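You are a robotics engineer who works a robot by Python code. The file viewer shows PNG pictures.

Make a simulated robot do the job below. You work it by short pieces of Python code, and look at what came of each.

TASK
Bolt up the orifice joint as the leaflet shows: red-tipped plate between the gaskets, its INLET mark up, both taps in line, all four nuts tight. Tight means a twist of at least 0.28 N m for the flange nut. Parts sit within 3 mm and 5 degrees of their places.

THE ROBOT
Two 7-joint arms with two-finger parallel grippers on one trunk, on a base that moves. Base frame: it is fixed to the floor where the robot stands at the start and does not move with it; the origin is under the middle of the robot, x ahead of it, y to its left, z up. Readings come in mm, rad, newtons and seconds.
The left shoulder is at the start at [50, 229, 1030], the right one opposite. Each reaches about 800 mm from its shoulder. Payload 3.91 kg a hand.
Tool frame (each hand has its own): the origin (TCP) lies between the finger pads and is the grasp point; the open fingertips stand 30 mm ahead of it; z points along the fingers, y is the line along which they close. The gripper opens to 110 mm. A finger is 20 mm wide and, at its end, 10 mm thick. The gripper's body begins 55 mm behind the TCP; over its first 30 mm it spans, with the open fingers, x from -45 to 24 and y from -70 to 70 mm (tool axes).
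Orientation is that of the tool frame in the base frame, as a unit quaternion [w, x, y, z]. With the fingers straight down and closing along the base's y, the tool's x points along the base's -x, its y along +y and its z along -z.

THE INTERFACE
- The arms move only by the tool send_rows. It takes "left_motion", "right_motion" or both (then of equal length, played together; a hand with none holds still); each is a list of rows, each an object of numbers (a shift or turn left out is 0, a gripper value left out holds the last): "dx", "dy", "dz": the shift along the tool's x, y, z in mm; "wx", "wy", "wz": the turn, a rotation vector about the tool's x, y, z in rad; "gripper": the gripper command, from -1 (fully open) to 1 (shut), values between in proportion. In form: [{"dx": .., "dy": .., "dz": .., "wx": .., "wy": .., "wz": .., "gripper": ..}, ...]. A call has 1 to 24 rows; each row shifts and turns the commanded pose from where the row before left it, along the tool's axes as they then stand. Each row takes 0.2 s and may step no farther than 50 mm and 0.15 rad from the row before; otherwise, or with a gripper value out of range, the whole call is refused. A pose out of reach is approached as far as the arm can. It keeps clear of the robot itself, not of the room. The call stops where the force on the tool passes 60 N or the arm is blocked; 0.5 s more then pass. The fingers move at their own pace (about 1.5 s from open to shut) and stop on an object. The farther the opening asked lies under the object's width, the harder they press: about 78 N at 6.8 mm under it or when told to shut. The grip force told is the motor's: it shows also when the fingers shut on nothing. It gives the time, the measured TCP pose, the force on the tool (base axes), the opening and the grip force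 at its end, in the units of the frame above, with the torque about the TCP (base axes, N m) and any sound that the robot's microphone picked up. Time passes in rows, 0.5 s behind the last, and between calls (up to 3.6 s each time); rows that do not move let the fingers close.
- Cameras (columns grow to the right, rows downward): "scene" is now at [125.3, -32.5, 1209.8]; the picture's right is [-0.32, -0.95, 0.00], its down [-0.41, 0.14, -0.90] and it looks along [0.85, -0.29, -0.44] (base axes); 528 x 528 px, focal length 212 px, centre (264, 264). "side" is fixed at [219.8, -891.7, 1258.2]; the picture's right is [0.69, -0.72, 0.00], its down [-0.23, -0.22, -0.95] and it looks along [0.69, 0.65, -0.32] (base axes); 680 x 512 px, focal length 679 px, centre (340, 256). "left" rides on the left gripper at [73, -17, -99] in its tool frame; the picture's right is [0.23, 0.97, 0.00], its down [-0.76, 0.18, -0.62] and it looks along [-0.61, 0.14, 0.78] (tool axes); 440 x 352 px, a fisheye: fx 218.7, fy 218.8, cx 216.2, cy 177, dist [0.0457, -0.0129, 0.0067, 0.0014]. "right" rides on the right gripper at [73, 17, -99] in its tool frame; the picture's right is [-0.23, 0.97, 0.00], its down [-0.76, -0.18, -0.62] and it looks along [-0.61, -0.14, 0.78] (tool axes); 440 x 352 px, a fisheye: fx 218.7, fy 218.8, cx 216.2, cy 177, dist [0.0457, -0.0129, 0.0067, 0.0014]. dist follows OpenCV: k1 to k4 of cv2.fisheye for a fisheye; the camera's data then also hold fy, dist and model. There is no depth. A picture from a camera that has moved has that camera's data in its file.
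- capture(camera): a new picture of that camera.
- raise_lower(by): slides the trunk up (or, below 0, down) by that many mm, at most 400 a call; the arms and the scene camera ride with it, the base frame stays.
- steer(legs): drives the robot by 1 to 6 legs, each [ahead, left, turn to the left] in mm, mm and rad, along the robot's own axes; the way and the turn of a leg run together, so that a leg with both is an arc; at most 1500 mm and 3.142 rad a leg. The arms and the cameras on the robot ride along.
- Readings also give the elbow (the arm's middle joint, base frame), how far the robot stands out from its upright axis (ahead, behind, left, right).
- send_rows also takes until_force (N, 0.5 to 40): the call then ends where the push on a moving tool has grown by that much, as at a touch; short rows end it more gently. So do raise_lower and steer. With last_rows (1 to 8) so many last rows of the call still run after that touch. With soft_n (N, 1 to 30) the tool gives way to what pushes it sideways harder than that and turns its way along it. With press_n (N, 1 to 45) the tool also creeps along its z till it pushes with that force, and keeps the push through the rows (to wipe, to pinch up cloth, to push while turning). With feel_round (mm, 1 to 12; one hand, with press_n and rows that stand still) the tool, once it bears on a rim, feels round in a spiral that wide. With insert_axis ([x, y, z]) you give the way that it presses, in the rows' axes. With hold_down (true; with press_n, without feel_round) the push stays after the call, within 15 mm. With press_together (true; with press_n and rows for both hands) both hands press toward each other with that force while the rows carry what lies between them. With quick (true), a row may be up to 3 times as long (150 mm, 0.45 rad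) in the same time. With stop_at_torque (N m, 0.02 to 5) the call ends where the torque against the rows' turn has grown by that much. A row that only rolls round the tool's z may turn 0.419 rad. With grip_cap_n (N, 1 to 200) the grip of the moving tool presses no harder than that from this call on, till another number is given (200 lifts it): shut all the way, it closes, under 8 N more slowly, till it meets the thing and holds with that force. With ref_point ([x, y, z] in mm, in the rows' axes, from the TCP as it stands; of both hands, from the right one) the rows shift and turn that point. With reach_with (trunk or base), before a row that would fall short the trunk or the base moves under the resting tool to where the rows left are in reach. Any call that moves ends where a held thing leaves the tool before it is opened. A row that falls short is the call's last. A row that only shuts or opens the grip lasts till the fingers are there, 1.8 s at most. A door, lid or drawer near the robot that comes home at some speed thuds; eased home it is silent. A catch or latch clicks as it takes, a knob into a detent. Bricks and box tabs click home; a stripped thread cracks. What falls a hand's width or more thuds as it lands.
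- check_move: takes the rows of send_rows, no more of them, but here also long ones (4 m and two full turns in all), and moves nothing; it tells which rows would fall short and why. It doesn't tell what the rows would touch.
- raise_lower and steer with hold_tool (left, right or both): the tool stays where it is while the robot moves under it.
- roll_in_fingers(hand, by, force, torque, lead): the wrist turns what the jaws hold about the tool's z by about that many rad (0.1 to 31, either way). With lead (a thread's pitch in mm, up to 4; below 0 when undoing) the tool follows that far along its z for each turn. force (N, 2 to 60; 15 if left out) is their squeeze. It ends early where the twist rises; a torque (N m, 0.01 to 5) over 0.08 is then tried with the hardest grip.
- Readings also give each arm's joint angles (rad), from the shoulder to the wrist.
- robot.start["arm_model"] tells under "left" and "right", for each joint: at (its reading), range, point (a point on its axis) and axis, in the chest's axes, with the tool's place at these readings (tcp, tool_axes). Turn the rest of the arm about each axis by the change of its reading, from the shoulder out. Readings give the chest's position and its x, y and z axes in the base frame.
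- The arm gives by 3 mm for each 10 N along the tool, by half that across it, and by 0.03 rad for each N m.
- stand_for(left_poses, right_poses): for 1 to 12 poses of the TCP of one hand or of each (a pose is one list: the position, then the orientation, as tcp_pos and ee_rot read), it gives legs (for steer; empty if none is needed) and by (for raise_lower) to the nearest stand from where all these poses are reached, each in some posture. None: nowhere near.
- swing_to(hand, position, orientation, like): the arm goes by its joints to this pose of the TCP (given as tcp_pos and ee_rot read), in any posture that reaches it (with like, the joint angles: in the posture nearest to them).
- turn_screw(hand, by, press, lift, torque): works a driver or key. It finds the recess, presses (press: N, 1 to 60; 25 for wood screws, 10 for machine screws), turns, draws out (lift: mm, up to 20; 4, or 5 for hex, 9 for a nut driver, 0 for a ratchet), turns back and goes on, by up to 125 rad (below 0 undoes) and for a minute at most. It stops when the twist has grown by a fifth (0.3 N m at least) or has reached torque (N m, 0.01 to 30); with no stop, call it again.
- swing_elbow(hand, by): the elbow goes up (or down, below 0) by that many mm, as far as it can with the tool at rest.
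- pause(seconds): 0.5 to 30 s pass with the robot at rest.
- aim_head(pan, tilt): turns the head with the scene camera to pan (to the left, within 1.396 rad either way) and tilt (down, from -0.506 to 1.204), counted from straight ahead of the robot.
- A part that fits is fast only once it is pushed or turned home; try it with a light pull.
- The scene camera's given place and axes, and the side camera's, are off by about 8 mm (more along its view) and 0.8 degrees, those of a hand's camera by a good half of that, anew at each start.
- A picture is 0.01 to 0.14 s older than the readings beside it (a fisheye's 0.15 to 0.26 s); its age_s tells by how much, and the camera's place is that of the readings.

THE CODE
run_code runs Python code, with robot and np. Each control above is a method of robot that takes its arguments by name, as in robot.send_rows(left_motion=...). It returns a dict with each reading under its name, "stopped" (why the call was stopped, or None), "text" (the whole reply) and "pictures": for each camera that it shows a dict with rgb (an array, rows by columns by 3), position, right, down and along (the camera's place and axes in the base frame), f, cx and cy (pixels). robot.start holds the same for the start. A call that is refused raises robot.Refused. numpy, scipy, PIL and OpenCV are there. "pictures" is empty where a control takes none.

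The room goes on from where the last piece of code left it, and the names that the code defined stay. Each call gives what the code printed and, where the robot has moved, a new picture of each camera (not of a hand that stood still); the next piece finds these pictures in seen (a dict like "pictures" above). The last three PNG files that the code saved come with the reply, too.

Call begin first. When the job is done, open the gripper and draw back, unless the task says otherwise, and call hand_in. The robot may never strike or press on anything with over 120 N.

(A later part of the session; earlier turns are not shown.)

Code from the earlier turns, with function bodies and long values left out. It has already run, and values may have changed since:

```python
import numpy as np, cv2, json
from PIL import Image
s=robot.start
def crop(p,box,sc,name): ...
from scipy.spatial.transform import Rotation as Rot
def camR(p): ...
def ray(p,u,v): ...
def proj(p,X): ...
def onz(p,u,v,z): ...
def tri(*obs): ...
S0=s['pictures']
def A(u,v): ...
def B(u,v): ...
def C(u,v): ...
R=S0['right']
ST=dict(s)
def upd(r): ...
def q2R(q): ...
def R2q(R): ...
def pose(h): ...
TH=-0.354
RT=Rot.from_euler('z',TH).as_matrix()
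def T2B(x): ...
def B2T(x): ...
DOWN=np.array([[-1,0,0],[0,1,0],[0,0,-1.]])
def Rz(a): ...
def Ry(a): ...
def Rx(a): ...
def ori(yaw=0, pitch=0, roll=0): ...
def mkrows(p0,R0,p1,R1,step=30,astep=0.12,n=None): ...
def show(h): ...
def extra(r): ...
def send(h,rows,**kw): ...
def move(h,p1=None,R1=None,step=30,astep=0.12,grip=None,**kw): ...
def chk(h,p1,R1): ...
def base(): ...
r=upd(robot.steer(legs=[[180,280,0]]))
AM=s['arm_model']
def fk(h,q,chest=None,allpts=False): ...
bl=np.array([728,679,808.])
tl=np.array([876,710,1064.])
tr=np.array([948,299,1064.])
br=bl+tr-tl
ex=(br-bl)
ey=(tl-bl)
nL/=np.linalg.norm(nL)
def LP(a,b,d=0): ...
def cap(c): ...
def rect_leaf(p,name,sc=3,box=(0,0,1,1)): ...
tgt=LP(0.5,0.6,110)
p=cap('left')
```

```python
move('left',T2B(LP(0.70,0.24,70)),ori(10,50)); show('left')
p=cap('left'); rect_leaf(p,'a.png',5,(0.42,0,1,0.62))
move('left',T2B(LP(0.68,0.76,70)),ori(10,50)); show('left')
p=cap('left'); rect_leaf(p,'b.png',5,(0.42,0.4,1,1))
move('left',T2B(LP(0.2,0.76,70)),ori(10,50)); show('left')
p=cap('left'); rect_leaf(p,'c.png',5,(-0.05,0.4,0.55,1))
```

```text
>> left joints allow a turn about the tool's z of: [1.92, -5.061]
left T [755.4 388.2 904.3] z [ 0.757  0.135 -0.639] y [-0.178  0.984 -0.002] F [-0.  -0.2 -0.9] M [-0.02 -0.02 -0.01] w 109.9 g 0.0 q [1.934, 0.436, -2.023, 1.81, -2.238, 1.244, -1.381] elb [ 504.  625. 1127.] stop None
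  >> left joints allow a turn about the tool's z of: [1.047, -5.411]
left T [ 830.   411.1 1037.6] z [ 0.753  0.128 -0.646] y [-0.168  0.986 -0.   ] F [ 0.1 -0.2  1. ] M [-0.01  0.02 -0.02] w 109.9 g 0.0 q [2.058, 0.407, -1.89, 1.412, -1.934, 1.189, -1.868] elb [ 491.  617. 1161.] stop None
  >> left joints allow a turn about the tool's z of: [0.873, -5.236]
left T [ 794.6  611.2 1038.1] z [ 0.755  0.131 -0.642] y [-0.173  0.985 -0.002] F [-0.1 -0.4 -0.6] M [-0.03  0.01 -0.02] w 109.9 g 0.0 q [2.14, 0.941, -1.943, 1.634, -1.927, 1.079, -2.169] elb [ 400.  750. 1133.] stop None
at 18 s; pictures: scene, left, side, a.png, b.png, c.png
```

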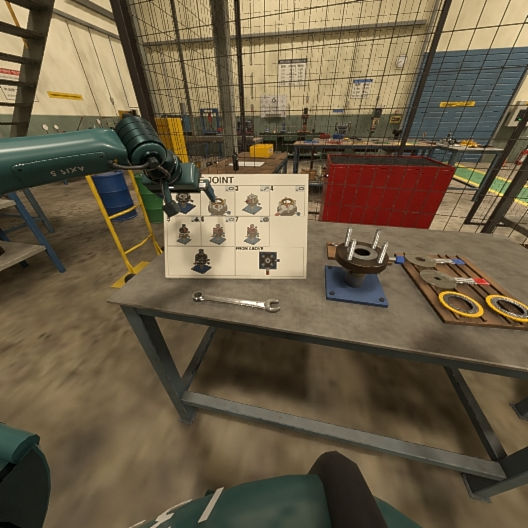

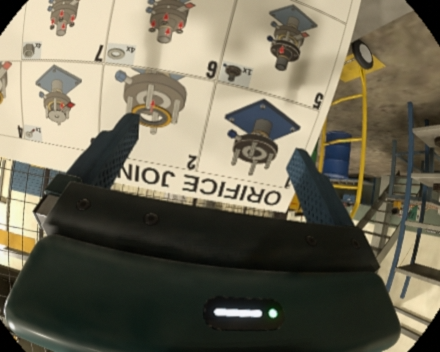

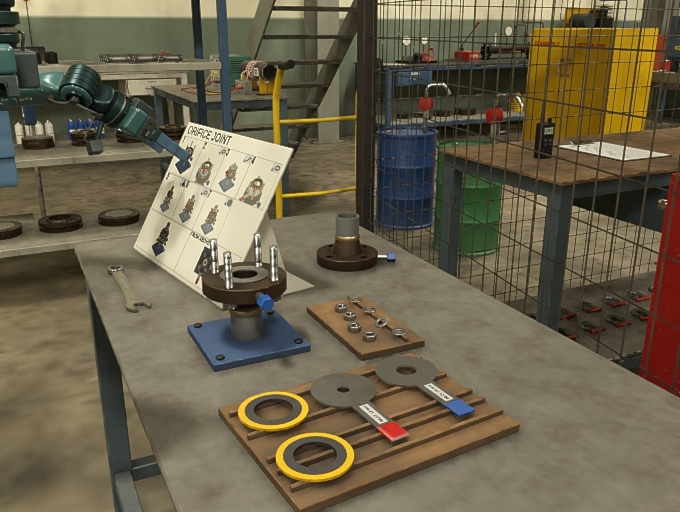

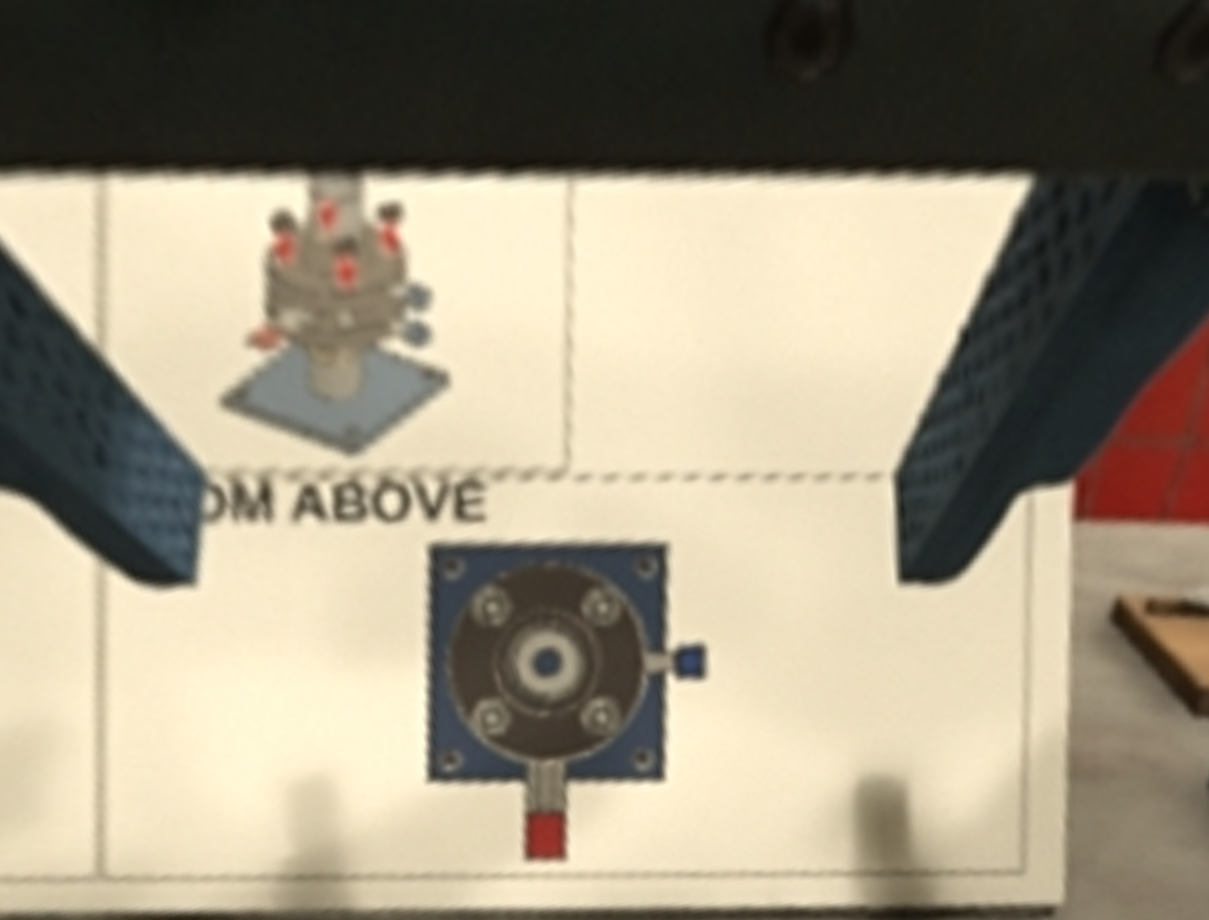

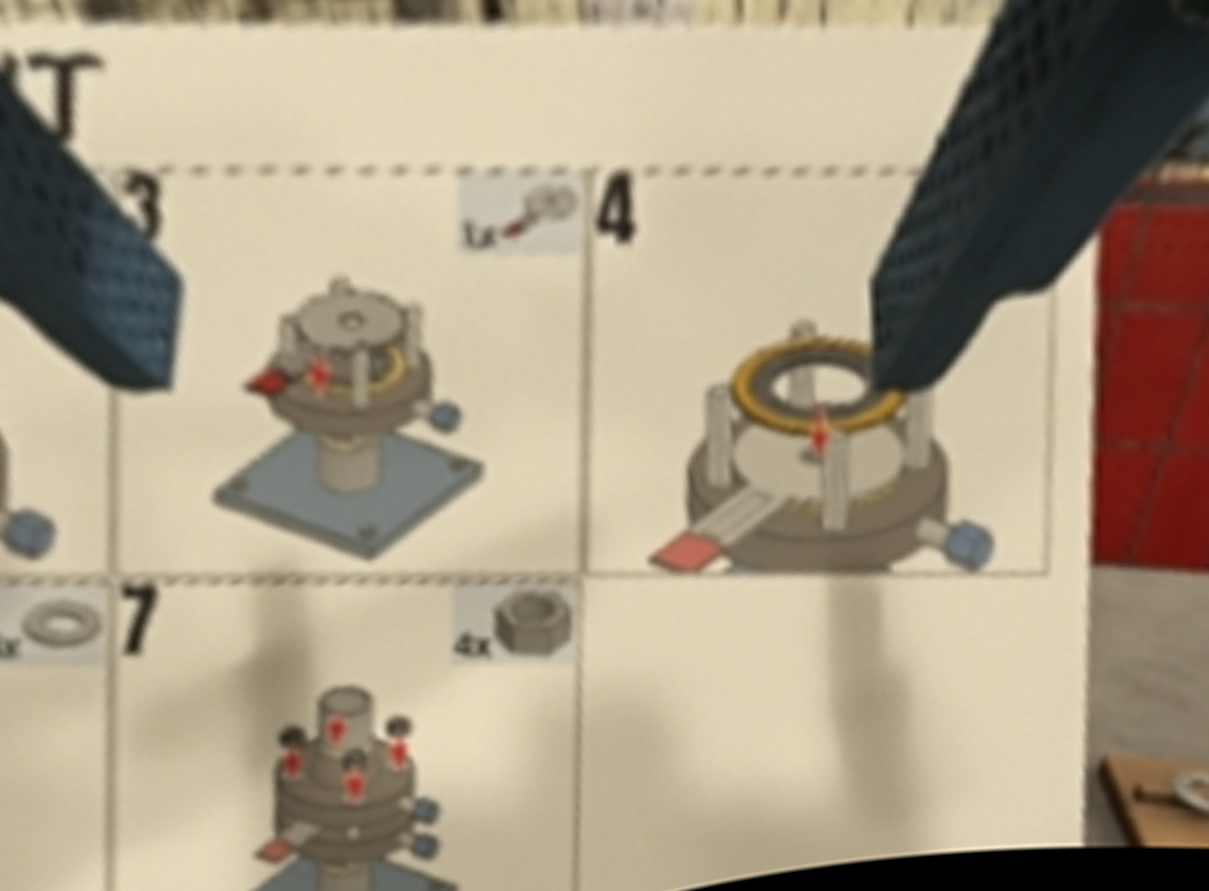

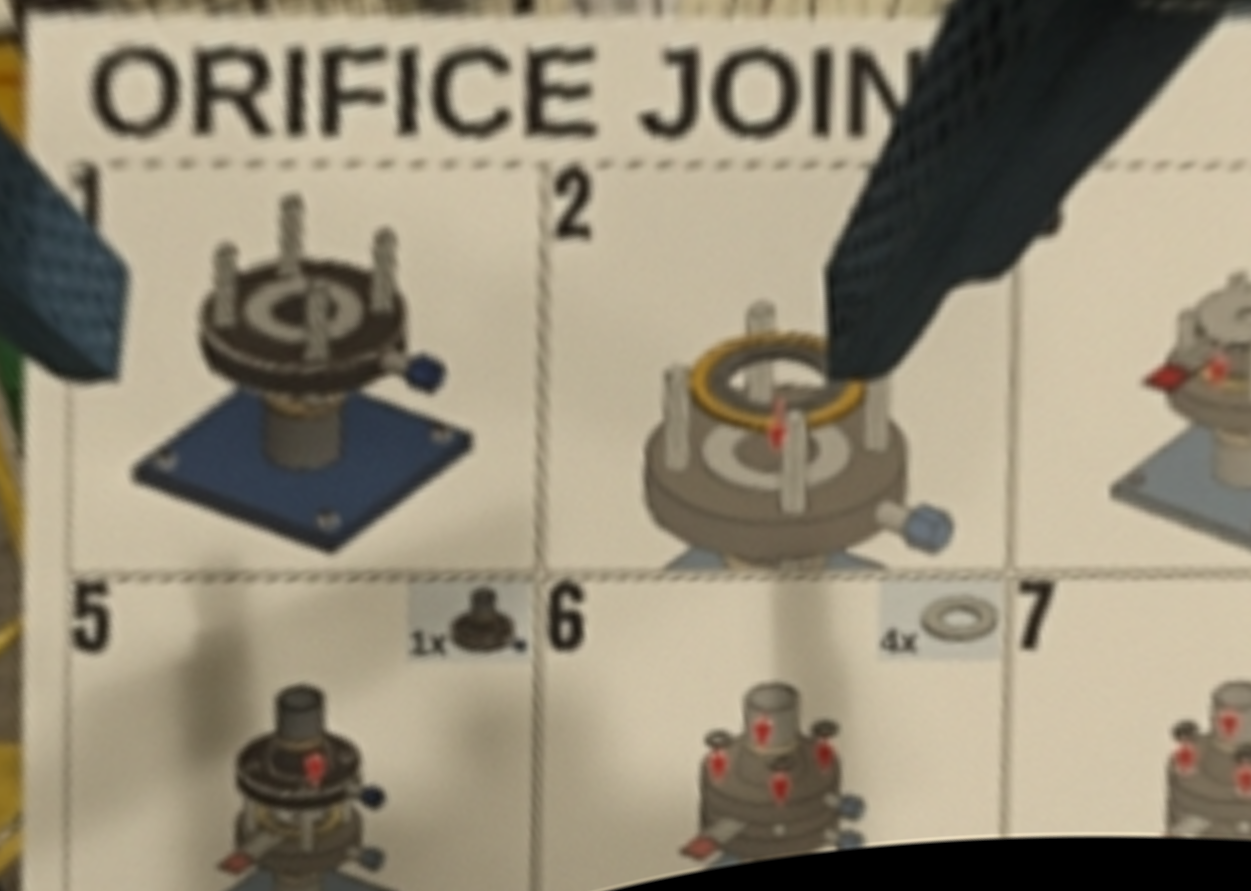

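```python
move('left',T2B([640,600,1080]),ori(0,0)); show('left')
move('left',T2B([600,620,1050]),ori(100,0)); show('left')
move('left',T2B([560,640,1000]),ori(215,0)); show('left')
p=cap('left'); PB1=p
Image.fromarray(np.asarray(p['rgb'])[::-1,::-1].astype(np.uint8)).resize((1100,880),Image.BICUBIC).save('a.png')
```

```text
>> left joints allow a turn about the tool's z of: [0.349, -5.76]
left T [ 639.5  599.  1080.4] z [-0.     0.002 -1.   ] y [-0.004  1.     0.002] F [-0.1  0.3  0.9] M [-0.01 -0.04  0.03] w 109.9 g 0.1 q [2.307, 0.873, -1.88, 1.449, -1.143, 1.89, -2.567] elb [ 394.  737. 1164.] stop None
  >> left joints allow a turn about the tool's z of: [2.269, -3.84]
left T [ 601.   620.7 1051.7] z [ 0.003  0.001 -1.   ] y [-0.984 -0.176 -0.003] F [ 0.2  0.4 -0.4] M [-0.01 -0.01 -0.02] w 109.9 g 0.1 q [2.471, 1.016, -2.089, 1.667, -1.107, 1.799, -0.81] elb [ 352.  765. 1161.] stop None
  >> left joints allow a turn about the tool's z of: [4.189, -1.745]
left T [560.2 639.6 999.8] z [-0.001 -0.003 -1.   ] y [ 0.573 -0.819  0.002] F [-0.6 -0.  -0.5] M [-0.    0.01 -0.01] w 109.9 g 0.0 q [2.534, 1.215, -2.185, 1.901, -1.183, 1.761, 1.234] elb [ 311.  794. 1126.] stop None
at 27 s; pictures: scene, left, side, a.png
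```

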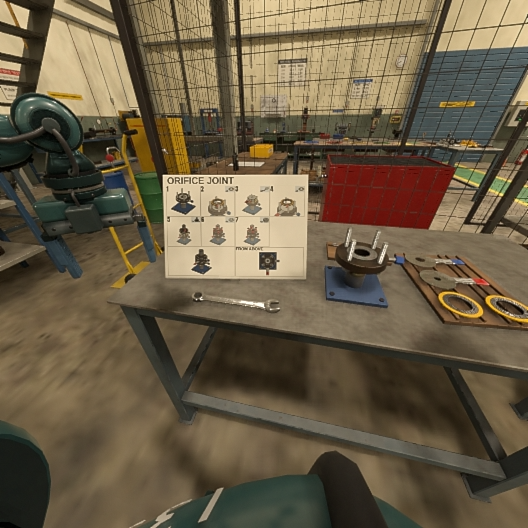

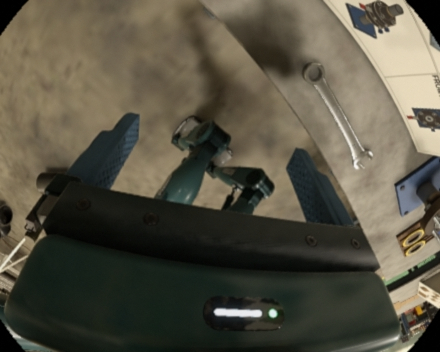

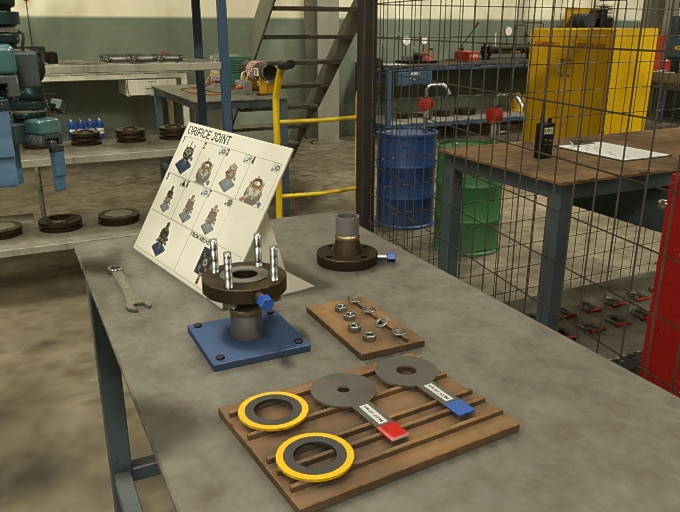

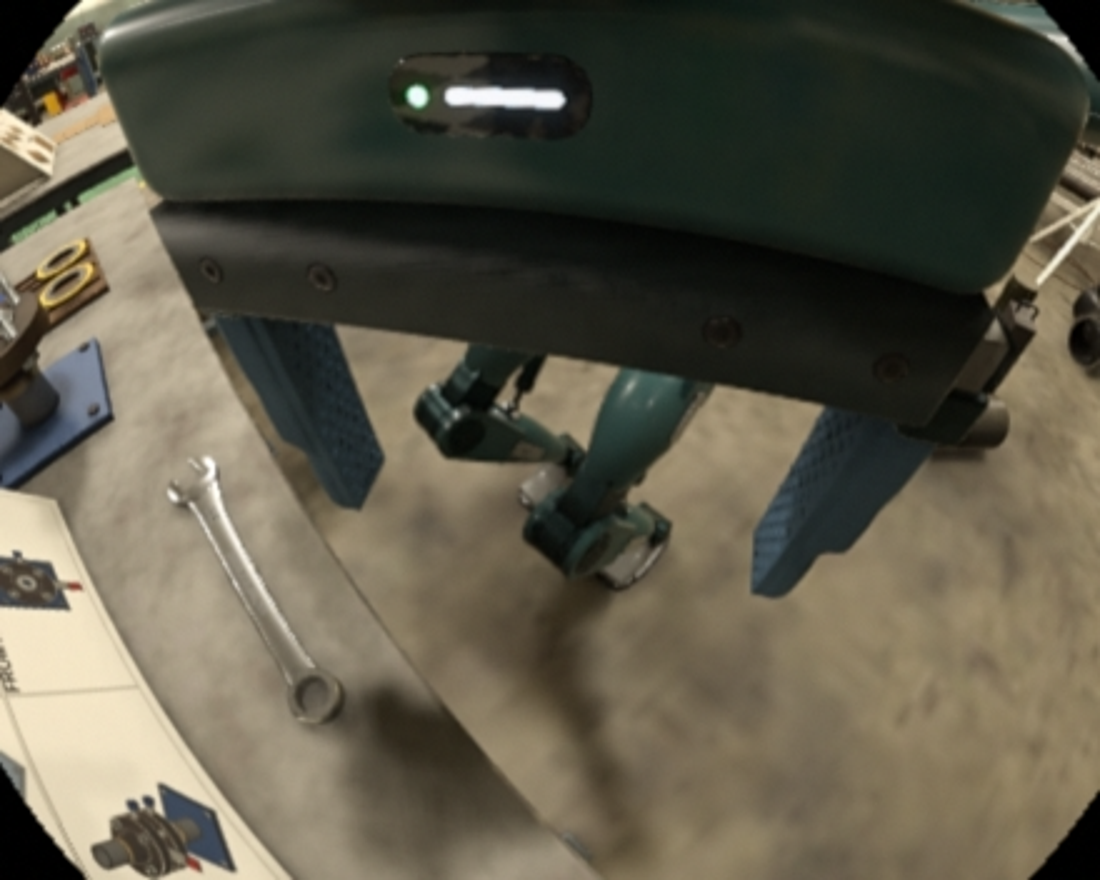

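```python
chk('left',T2B([450,640,950]),ori(235,35))
move('left',T2B([450,640,950]),ori(235,35)); show('left')
p=cap('left'); PB2=p
Image.fromarray(np.asarray(p['rgb'])[::-1,::-1].astype(np.uint8)).resize((1100,880),Image.BICUBIC).save('a.png')
base()
```

```text
every row is in reach
  >> left joints allow a turn about the tool's z of: [4.538, -1.396]
left T [449.3 640.7 950.9] z [-0.331 -0.472 -0.817] y [ 0.82  -0.573 -0.001] F [ 0.4 -0.3  0.3] M [0.01 0.01 0.01] w 109.9 g 0.1 q [2.471, 1.63, -2.187, 1.997, -0.853, 1.923, 1.559] elb [ 239.  817. 1023.] stop None
chest T [ 181.4  282.1 1030.8] heading rel 0.05 axes [[0.9383, -0.3458, 0.0], [0.3458, 0.9383, 0.0001], [0.0, -0.0001, 1.0]] out [387.0, 295.0, 598.0, 510.0] trunk [-250.0, 253.0] xyh [269.9, 201.8, -0.353]
at 29 s; pictures: scene, left, side, a.png
```

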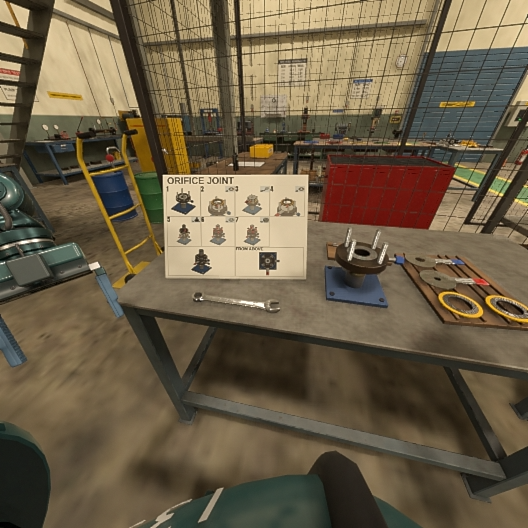

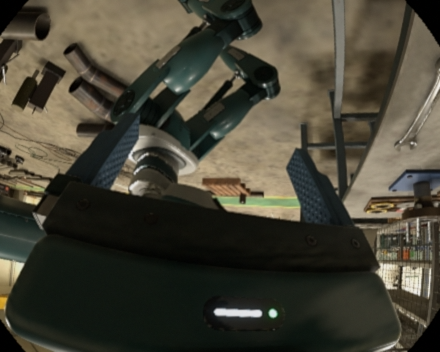

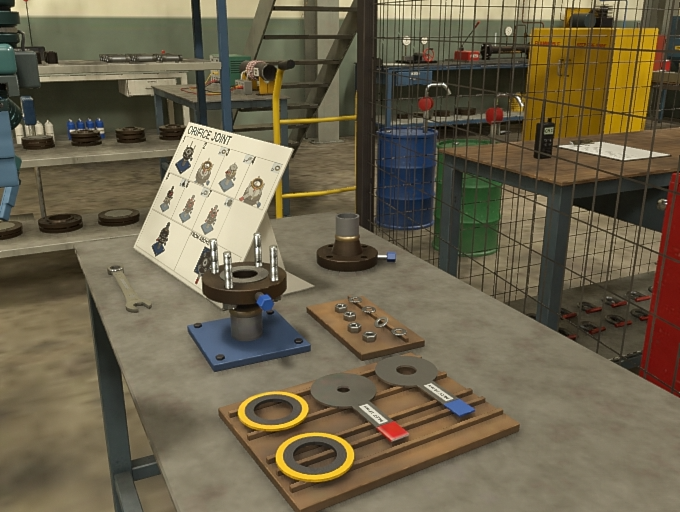

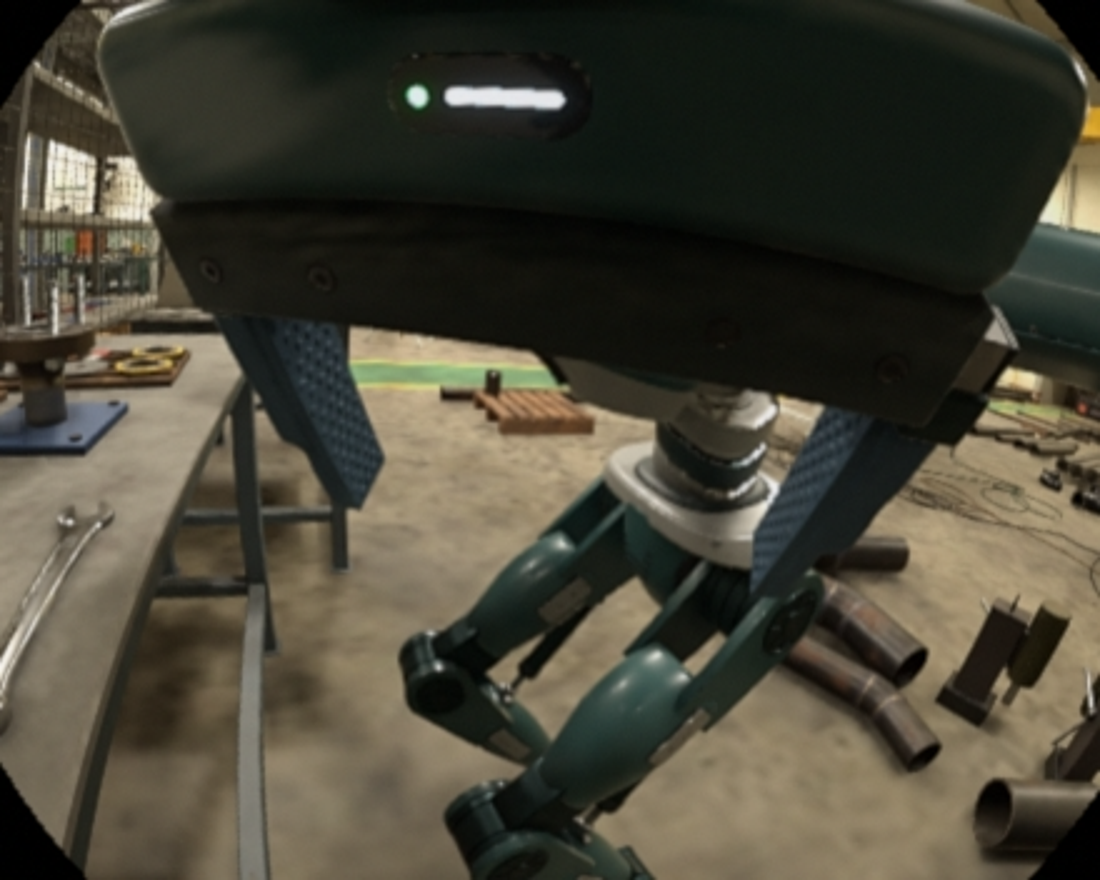

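```python
def F(p,u,v): return (p,440-u/2.5,352-v/2.5)
def tT(*o):
    X,e=tri(*o); return B2T(X).round(1),e
print('right knee',tT(F(PB1,462,435),F(PB2,438,695)))
print('right knee front',tT(F(PB1,417,410),F(PB2,400,660)))
print('left knee',tT(F(PB1,590,552),F(PB2,520,870)))
o,d=ray(*F(PB2,256,590)); print(B2T(o),B2T(d))
for z in (150,180,200,220,250): print(z,B2T(onz(*F(PB2,262,800),z)),B2T(onz(R,*[150,92],z)) if False else '', B2T(onz(S0['right'],250,99,z)),B2T(onz(S0['scene'],240,412,z)),B2T(onz(S0['scene'],240,421,z)))
print('chest front',[B2T(onz(*F(PB2,540,355),z)) for z in (800,850,880)])
print('edge',B2T(onz(*F(PB2,130,650),800)),B2T(onz(*F(PB2,228,400),800)))
```

```text
right knee (array([352.1, 160. , 390.9]), [0.5, 0.5])
right knee front (array([389.4,  75.8, 401.8]), [7.7, 7.7])
left knee (array([330.5, 450.2, 362.7]), [0.2, 0.2])
[504.39  747.391 989.9  ] [ 0.117 -0.827 -0.55 ]
150 [653.697 134.797 150.   ]  [652.621  83.456 150.   ] [714.65  142.083 150.   ] [676.516 137.116 150.   ]
180 [648.364 156.678 180.   ]  [643.523  77.445 180.   ] [698.066 138.428 180.   ] [661.011 133.601 180.   ]
200 [644.809 171.266 200.   ]  [637.458  73.438 200.   ] [687.01  135.991 200.   ] [650.675 131.258 200.   ]
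220 [641.254 185.853 220.   ]  [631.392  69.43  220.   ] [675.955 133.554 220.   ] [640.339 128.915 220.   ]
250 [635.921 207.734 250.   ]  [622.294  63.419 250.   ] [659.371 129.898 250.   ] [624.834 125.4   250.   ]
chest front [array([  11.57 , -401.637,  800.   ]), array([141.328, -99.102, 850.   ]), array([219.183,  82.419, 880.   ])]
edge [609.845 514.502 800.   ] [621.608  32.791 800.   ]
at 29 s; pictures: none, as the robot has not moved
```

```python
move('left',T2B([500,600,1060]),ori(120,0))
move('left',T2B([500,560,1080]),ori(0,0)); show('left')
move('right',T2B([510,20,1060]),ori(0,0)); show('right')
r=upd(robot.raise_lower(by=100)); extra(r); base()
r=upd(robot.steer(legs=[[0,-110,0],[220,0,0]])); extra(r); print(r['stopped']); base(); show('left'); show('right')
r=upd(robot.aim_head(pan=0.0,tilt=0.75)); extra(r)
```

```text
>> left joints allow a turn about the tool's z of: [2.793, -3.316]
  >> left joints allow a turn about the tool's z of: [0.873, -5.236]
left T [ 499.8  560.5 1080.5] z [-0.     0.002 -1.   ] y [-0.     1.     0.002] F [ 0.6 -0.3 -0.5] M [ 0.03 -0.01  0.  ] w 109.9 g 0.1 q [2.288, 1.11, -1.557, 1.998, -0.969, 2.009, -2.114] elb [ 349.  779. 1131.] stop None
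  >> right joints allow a turn about the tool's z of: [5.585, -0.698]
right T [ 511.    17.9 1059.1] z [ 0.002  0.002 -1.   ] y [-0.002  1.     0.002] F [-0.8  0.7  0. ] M [-0.03  0.04  0.  ] w 110.1 g 0.1 q [-0.192, 2.251, 0.682, 2.026, -0.792, 1.597, -2.368] elb [ 286. -177. 1228.] stop None
chest T [ 182.4  282.3 1128.7] heading rel 0.06 axes [[0.9383, -0.3457, -0.0001], [0.3457, 0.9383, 0.0], [0.0001, -0.0001, 1.0]] out [376.0, 295.0, 560.0, 536.0] trunk [-350.0, 153.0] xyh [269.9, 201.8, -0.353]
  >> stops so far: 1 | stopped in leg 2: the robot was blocked (the scanner: something stands in the base's way); the commanded pose is now the measured one
stopped in leg 2: the robot was blocked (the scanner: something stands in the base's way); the commanded pose is now the measured one
chest T [ 336.7  171.6 1129.1] heading rel 0.06 axes [[0.9384, -0.3457, 0.0], [0.3457, 0.9384, 0.0], [0.0, 0.0, 1.0]] out [376.0, 295.0, 560.0, 536.0] trunk [-349.0, 154.0] xyh [372.8, 43.3, -0.358]
left T [ 655.   448.9 1178.5] z [-0.001  0.004 -1.   ] y [-0.004  1.     0.004] F [-0.4  0.1  0.5] M [-0.07  0.04  0.02] w 109.9 g 0.0 q [2.309, 1.11, -1.583, 1.998, -0.965, 2.0, -2.117] elb [ 498.  671. 1234.] stop stopped in leg 2: the robot was blocked (the scanner: something stands in the base's way); the commanded pose is now the measured one
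right T [ 664.9  -90.7 1159.9] z [ 0.002  0.002 -1.   ] y [-0.002  1.     0.002] F [ 0.3 -0.4 -0.5] M [0.02 0.03 0.02] w 110.1 g 0.0 q [-0.188, 2.251, 0.679, 2.026, -0.791, 1.597, -2.37] elb [ 440. -290. 1328.] stop stopped in leg 2: the robot was blocked (the scanner: something stands in the base's way); the commanded pose is now the measured one
  >> stops so far: 1
at 48 s; pictures: scene, right, left, side
```

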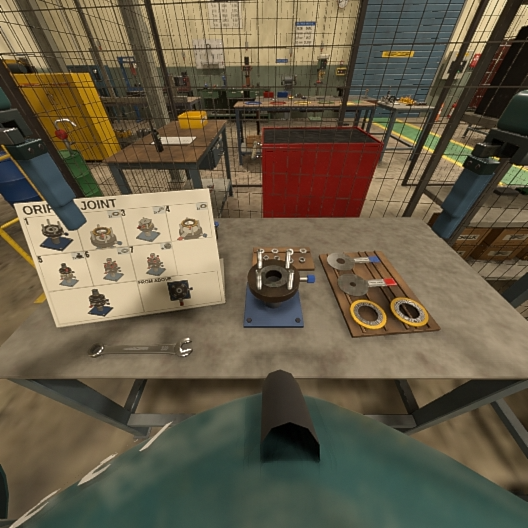

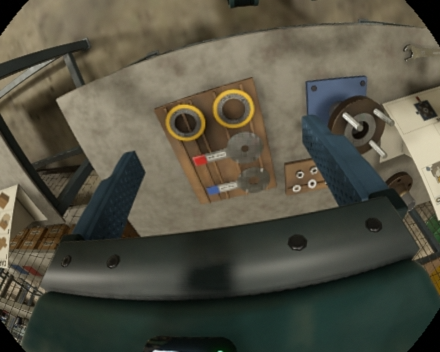

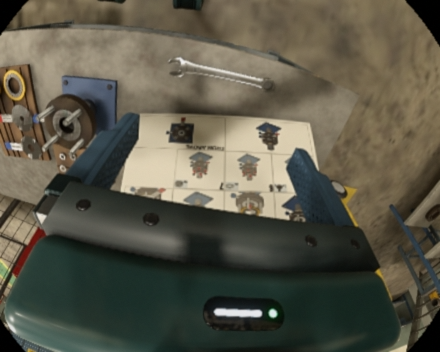

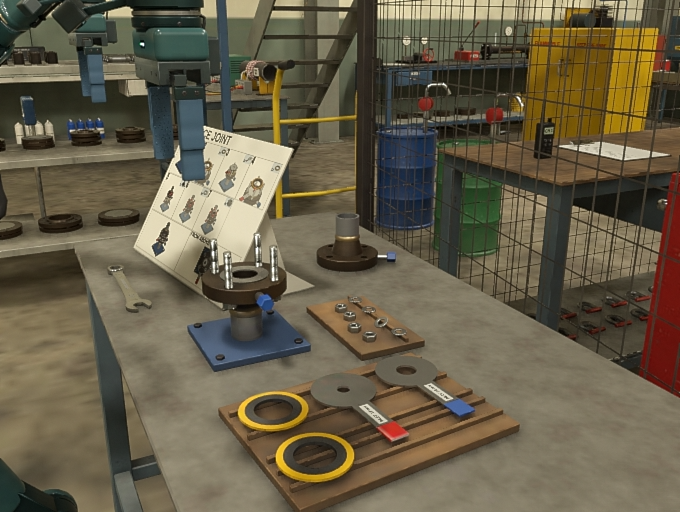

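```python
VIEWS={'left':[],'right':[]}
def view(h,tag=''):
    p=cap(h); p=dict(p); p['tcp']=pose(h); p['q']=list(ST[h+'_joint angles']); p['chest']=(np.array(ST['chest position']),np.array(ST['chest axes']).T); p['tag']=tag; p['hand']=h; p['width']=ST[h+'_width']
    VIEWS[h].append(p); return p
def sheet(ps,name,cols=3,sc=1.0):
    ims=[np.asarray(p['rgb'] if isinstance(p,dict) else p).astype(np.uint8) for p in ps]
    ims=[cv2.resize(i,None,fx=sc,fy=sc,interpolation=cv2.INTER_CUBIC) for i in ims]
    while len(ims)%cols: ims.append(np.zeros_like(ims[0]))
    Image.fromarray(np.vstack([np.hstack(ims[i:i+cols]) for i in range(0,len(ims),cols)])).save(name)
for (u,v,z,yaw,pit) in [(770,-140,1000,0,0),(760,-90,910,0,0),(762,-196,900,0,0),(790,-140,960,-50,0),(780,-140,950,-100,0),(770,-140,960,-150,0)]:
    move('right',T2B([u,v,z]),ori(yaw,pit)); show('right')
    p=view('right','cal'); P,Rr=p['tcp']; print('  cam in tool',((p['position']-P)@Rr).round(2),Rot.from_matrix(Rr.T@camR(p)).as_rotvec().round(4), 'fk',((p['position']-fk('right',p['q'])[0])@Rr).round(2))
sheet(VIEWS['right'],'a.png')
```

```text
>> right joints allow a turn about the tool's z of: [5.76, -0.524] | stops so far: 1
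right T [ 769.7 -143.  1002.2] z [-0.002  0.002 -1.   ] y [-0.002  1.     0.002] F [0.2 0.6 0.1] M [-0.04  0.01 -0.01] w 110.1 g 0.0 q [-0.646, 2.267, 0.538, 1.859, -1.089, 1.225, -2.541] elb [ 528. -287. 1285.] stop None
  cam in tool [ 73.34  19.14 -98.4 ] [-0.48  -0.605  1.723] fk [  73.34   17.13 -100.16]
  >> right joints allow a turn about the tool's z of: [5.411, -0.698] | stops so far: 1
right T [760.1 -88.5 908.3] z [ 0.  0. -1.] y [-0.002  1.     0.   ] F [ 0.4 -0.5  0.4] M [-0.01 -0.01 -0.01] w 110.1 g 0.1 q [-0.869, 2.409, 0.527, 1.95, -1.213, 0.942, -2.314] elb [ 578. -258. 1270.] stop None
  cam in tool [  74.06   16.92 -100.6 ] [-0.478 -0.605  1.725] fk [  73.6    16.59 -100.94]
  >> right joints allow a turn about the tool's z of: [5.76, -0.349] | stops so far: 1
right T [ 762.  -194.5  900.4] z [ 0.  0. -1.] y [0.006 1.    0.   ] F [-0.1  0.6  0. ] M [ 0.03  0.01 -0.02] w 110.1 g 0.0 q [-0.792, 2.168, 0.393, 1.841, -1.255, 1.018, -2.608] elb [ 528. -309. 1243.] stop None
  cam in tool [ 74.28  15.96 -99.1 ] [-0.478 -0.601  1.723] fk [ 74.28  16.8  -98.7 ]
  >> right joints allow a turn about the tool's z of: [4.712, -1.396] | stops so far: 1
right T [ 789.  -142.1  958.2] z [-0.003 -0.005 -1.   ] y [ 0.766  0.642 -0.006] F [ 0.4 -0.7  0.3] M [ 0.01 -0.02  0.01] w 110.1 g 0.0 q [-0.74, 2.372, 0.457, 1.792, -1.052, 1.07, -1.709] elb [ 558. -265. 1284.] stop None
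  cam in tool [ 73.87  17.73 -99.64] [-0.477 -0.601  1.725] fk [ 73.4   16.46 -99.36]
  >> right joints allow a turn about the tool's z of: [3.84, -2.269] | stops so far: 1
right T [ 780.4 -139.4  951.8] z [-0.     0.003 -1.   ] y [ 0.984 -0.176 -0.001] F [ 0.2  0.1 -0.2] M [ 0.02 -0.    0.01] w 110.1 g 0.1 q [-0.724, 2.367, 0.424, 1.836, -1.065, 1.028, -0.817] elb [ 551. -268. 1286.] stop None
  cam in tool [ 72.68  15.63 -98.81] [-0.478 -0.601  1.725] fk [ 72.64  15.11 -99.42]
  >> right joints allow a turn about the tool's z of: [2.967, -3.142] | stops so far: 1
right T [ 772.3 -140.   958.1] z [ 0.005  0.003 -1.   ] y [ 0.502 -0.865  0.001] F [ 0.2  0.6 -0.3] M [ 0.   -0.03 -0.01] w 110.1 g 0.1 q [-0.672, 2.358, 0.398, 1.88, -1.063, 1.03, 0.063] elb [ 540. -271. 1295.] stop None
  cam in tool [ 72.87  14.66 -99.96] [-0.48  -0.604  1.724] fk [ 73.61  16.35 -99.41]
at 58 s; pictures: scene, right, side, a.png
```

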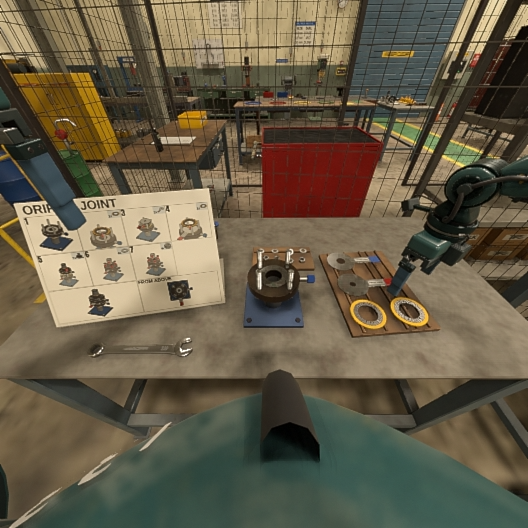

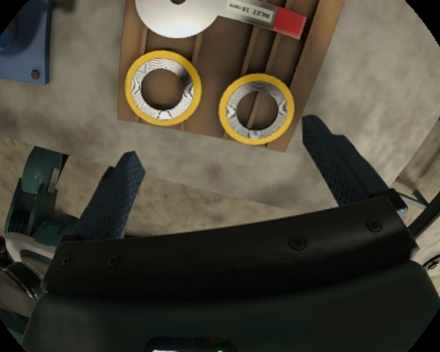

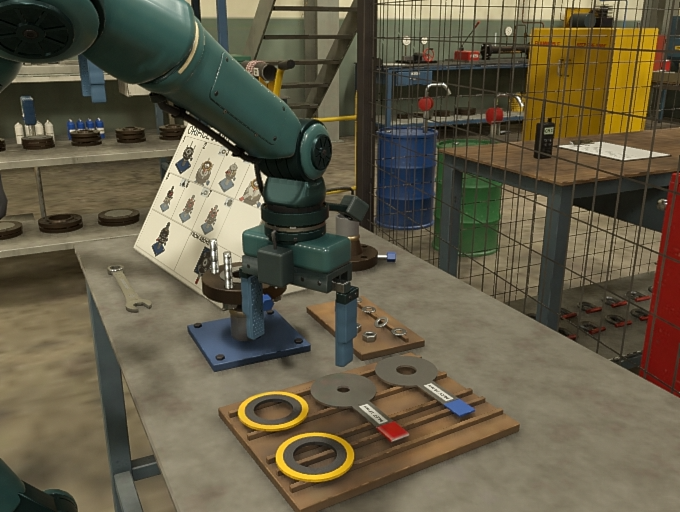

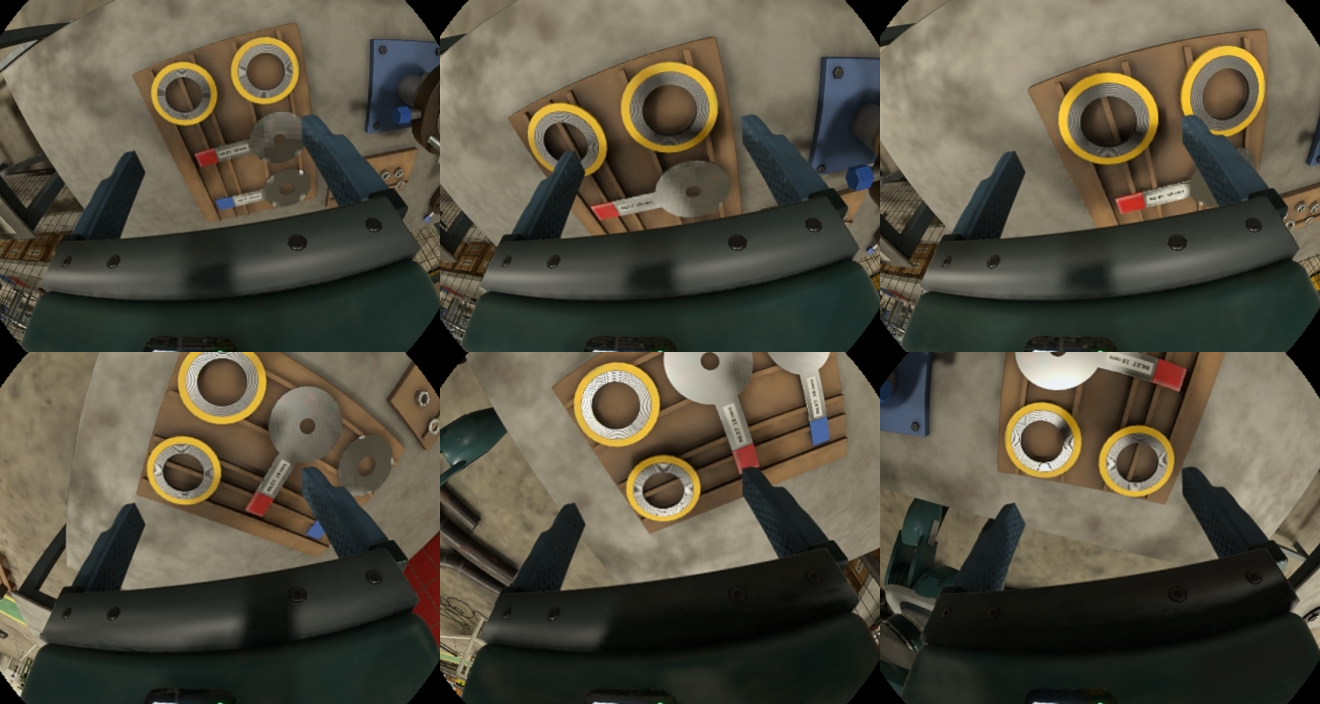

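```python
for (u,v,z,yaw,pit,rol) in [(770,-140,905,-180,0,0),(770,-140,920,-230,0,0),(770,-140,920,-150,-20,0),(765,-140,900,-90,-20,0),(765,-150,900,-90,20,0),(740,-140,900,0,25,0),(770,-140,900,0,-20,0),(760,-140,910,0,0,20),(760,-140,910,0,0,-20),(760,-90,880,0,0,0)]:
    move('right',T2B([u,v,z]),ori(yaw,pit,rol)); 
    if ST['stopped']: break
    p=view('right','cal'); P,Rr=p['tcp']; print(B2T(P).round(1),'  cam in tool',((p['position']-P)@Rr).round(2),Rot.from_matrix(Rr.T@camR(p)).as_rotvec().round(4), 'fk',((p['position']-fk('right',p['q'])[0])@Rr).round(2),B2T(p['chest'][0]).round(1))
sheet(VIEWS['right'][6:],'a.png')
```

```text
>> right joints allow a turn about the tool's z of: [2.443, -3.665] | stops so far: 1
[ 767.7 -139.4  906.1]   cam in tool [ 73.14  17.55 -99.14] [-0.481 -0.6    1.722] fk [ 71.83  16.92 -99.53] [ 338.4  171.6 1130. ]
  >> right joints allow a turn about the tool's z of: [1.571, -4.538] | stops so far: 1
[ 770.1 -140.8  919.7]   cam in tool [ 73.05  18.32 -98.89] [-0.478 -0.604  1.724] fk [ 71.78  19.46 -99.25] [ 338.5  171.6 1129.5]
  >> right joints allow a turn about the tool's z of: [3.316, -3.142] | stops so far: 1
[ 771.  -139.3  920.5]   cam in tool [ 70.96  18.67 -98.56] [-0.476 -0.601  1.727] fk [ 71.71  17.55 -98.65] [ 336.9  170.6 1129.3]
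  >> right joints allow a turn about the tool's z of: [4.712, -1.745] | stops so far: 1
[ 763.6 -141.6  898.5]   cam in tool [ 74.29  17.26 -98.84] [-0.479 -0.605  1.724] fk [ 73.58  16.26 -98.73] [ 337.   170.6 1129.4]
  >> right joints allow a turn about the tool's z of: [3.491, -2.269] | stops so far: 1
[ 765.1 -148.5  900.1]   cam in tool [ 72.03  17.46 -98.7 ] [-0.478 -0.602  1.724] fk [ 73.21  16.4  -98.2 ] [ 336.8  170.6 1128.9]
  >> right joints allow a turn about the tool's z of: [5.061, -1.571] | stops so far: 1
[ 740.1 -141.1  900. ]   cam in tool [ 73.21  17.89 -99.34] [-0.478 -0.605  1.726] fk [ 73.92  18.16 -98.94] [ 337.   170.6 1129. ]
  >> right joints allow a turn about the tool's z of: [5.76, -0.349] | stops so far: 1
[ 771.1 -138.9  901.9]   cam in tool [ 74.4   16.09 -98.81] [-0.481 -0.603  1.724] fk [ 74.29  17.27 -99.03] [ 336.9  170.7 1128.8]
  >> right joints allow a turn about the tool's z of: [6.283, -0.175] | stops so far: 1
[ 758.8 -140.1  909.3]   cam in tool [ 73.68  17.85 -99.4 ] [-0.48  -0.6    1.726] fk [ 74.41  18.15 -98.55] [ 336.9  170.6 1128.8]
  >> right joints allow a turn about the tool's z of: [5.061, -0.698] | stops so far: 1
[ 762.1 -140.6  909.5]   cam in tool [ 74.55  17.96 -99.73] [-0.478 -0.605  1.722] fk [ 73.48  16.88 -98.84] [ 336.4  171.6 1129.7]
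  >> right joints allow a turn about the tool's z of: [5.236, -0.698] | stops so far: 1
[758.5 -89.2 879.9]   cam in tool [ 73.03  16.27 -99.64] [-0.479 -0.602  1.723] fk [ 72.08  16.51 -99.05] [ 336.3  171.4 1129.8]
at 77 s; pictures: scene, right, side, a.png
```

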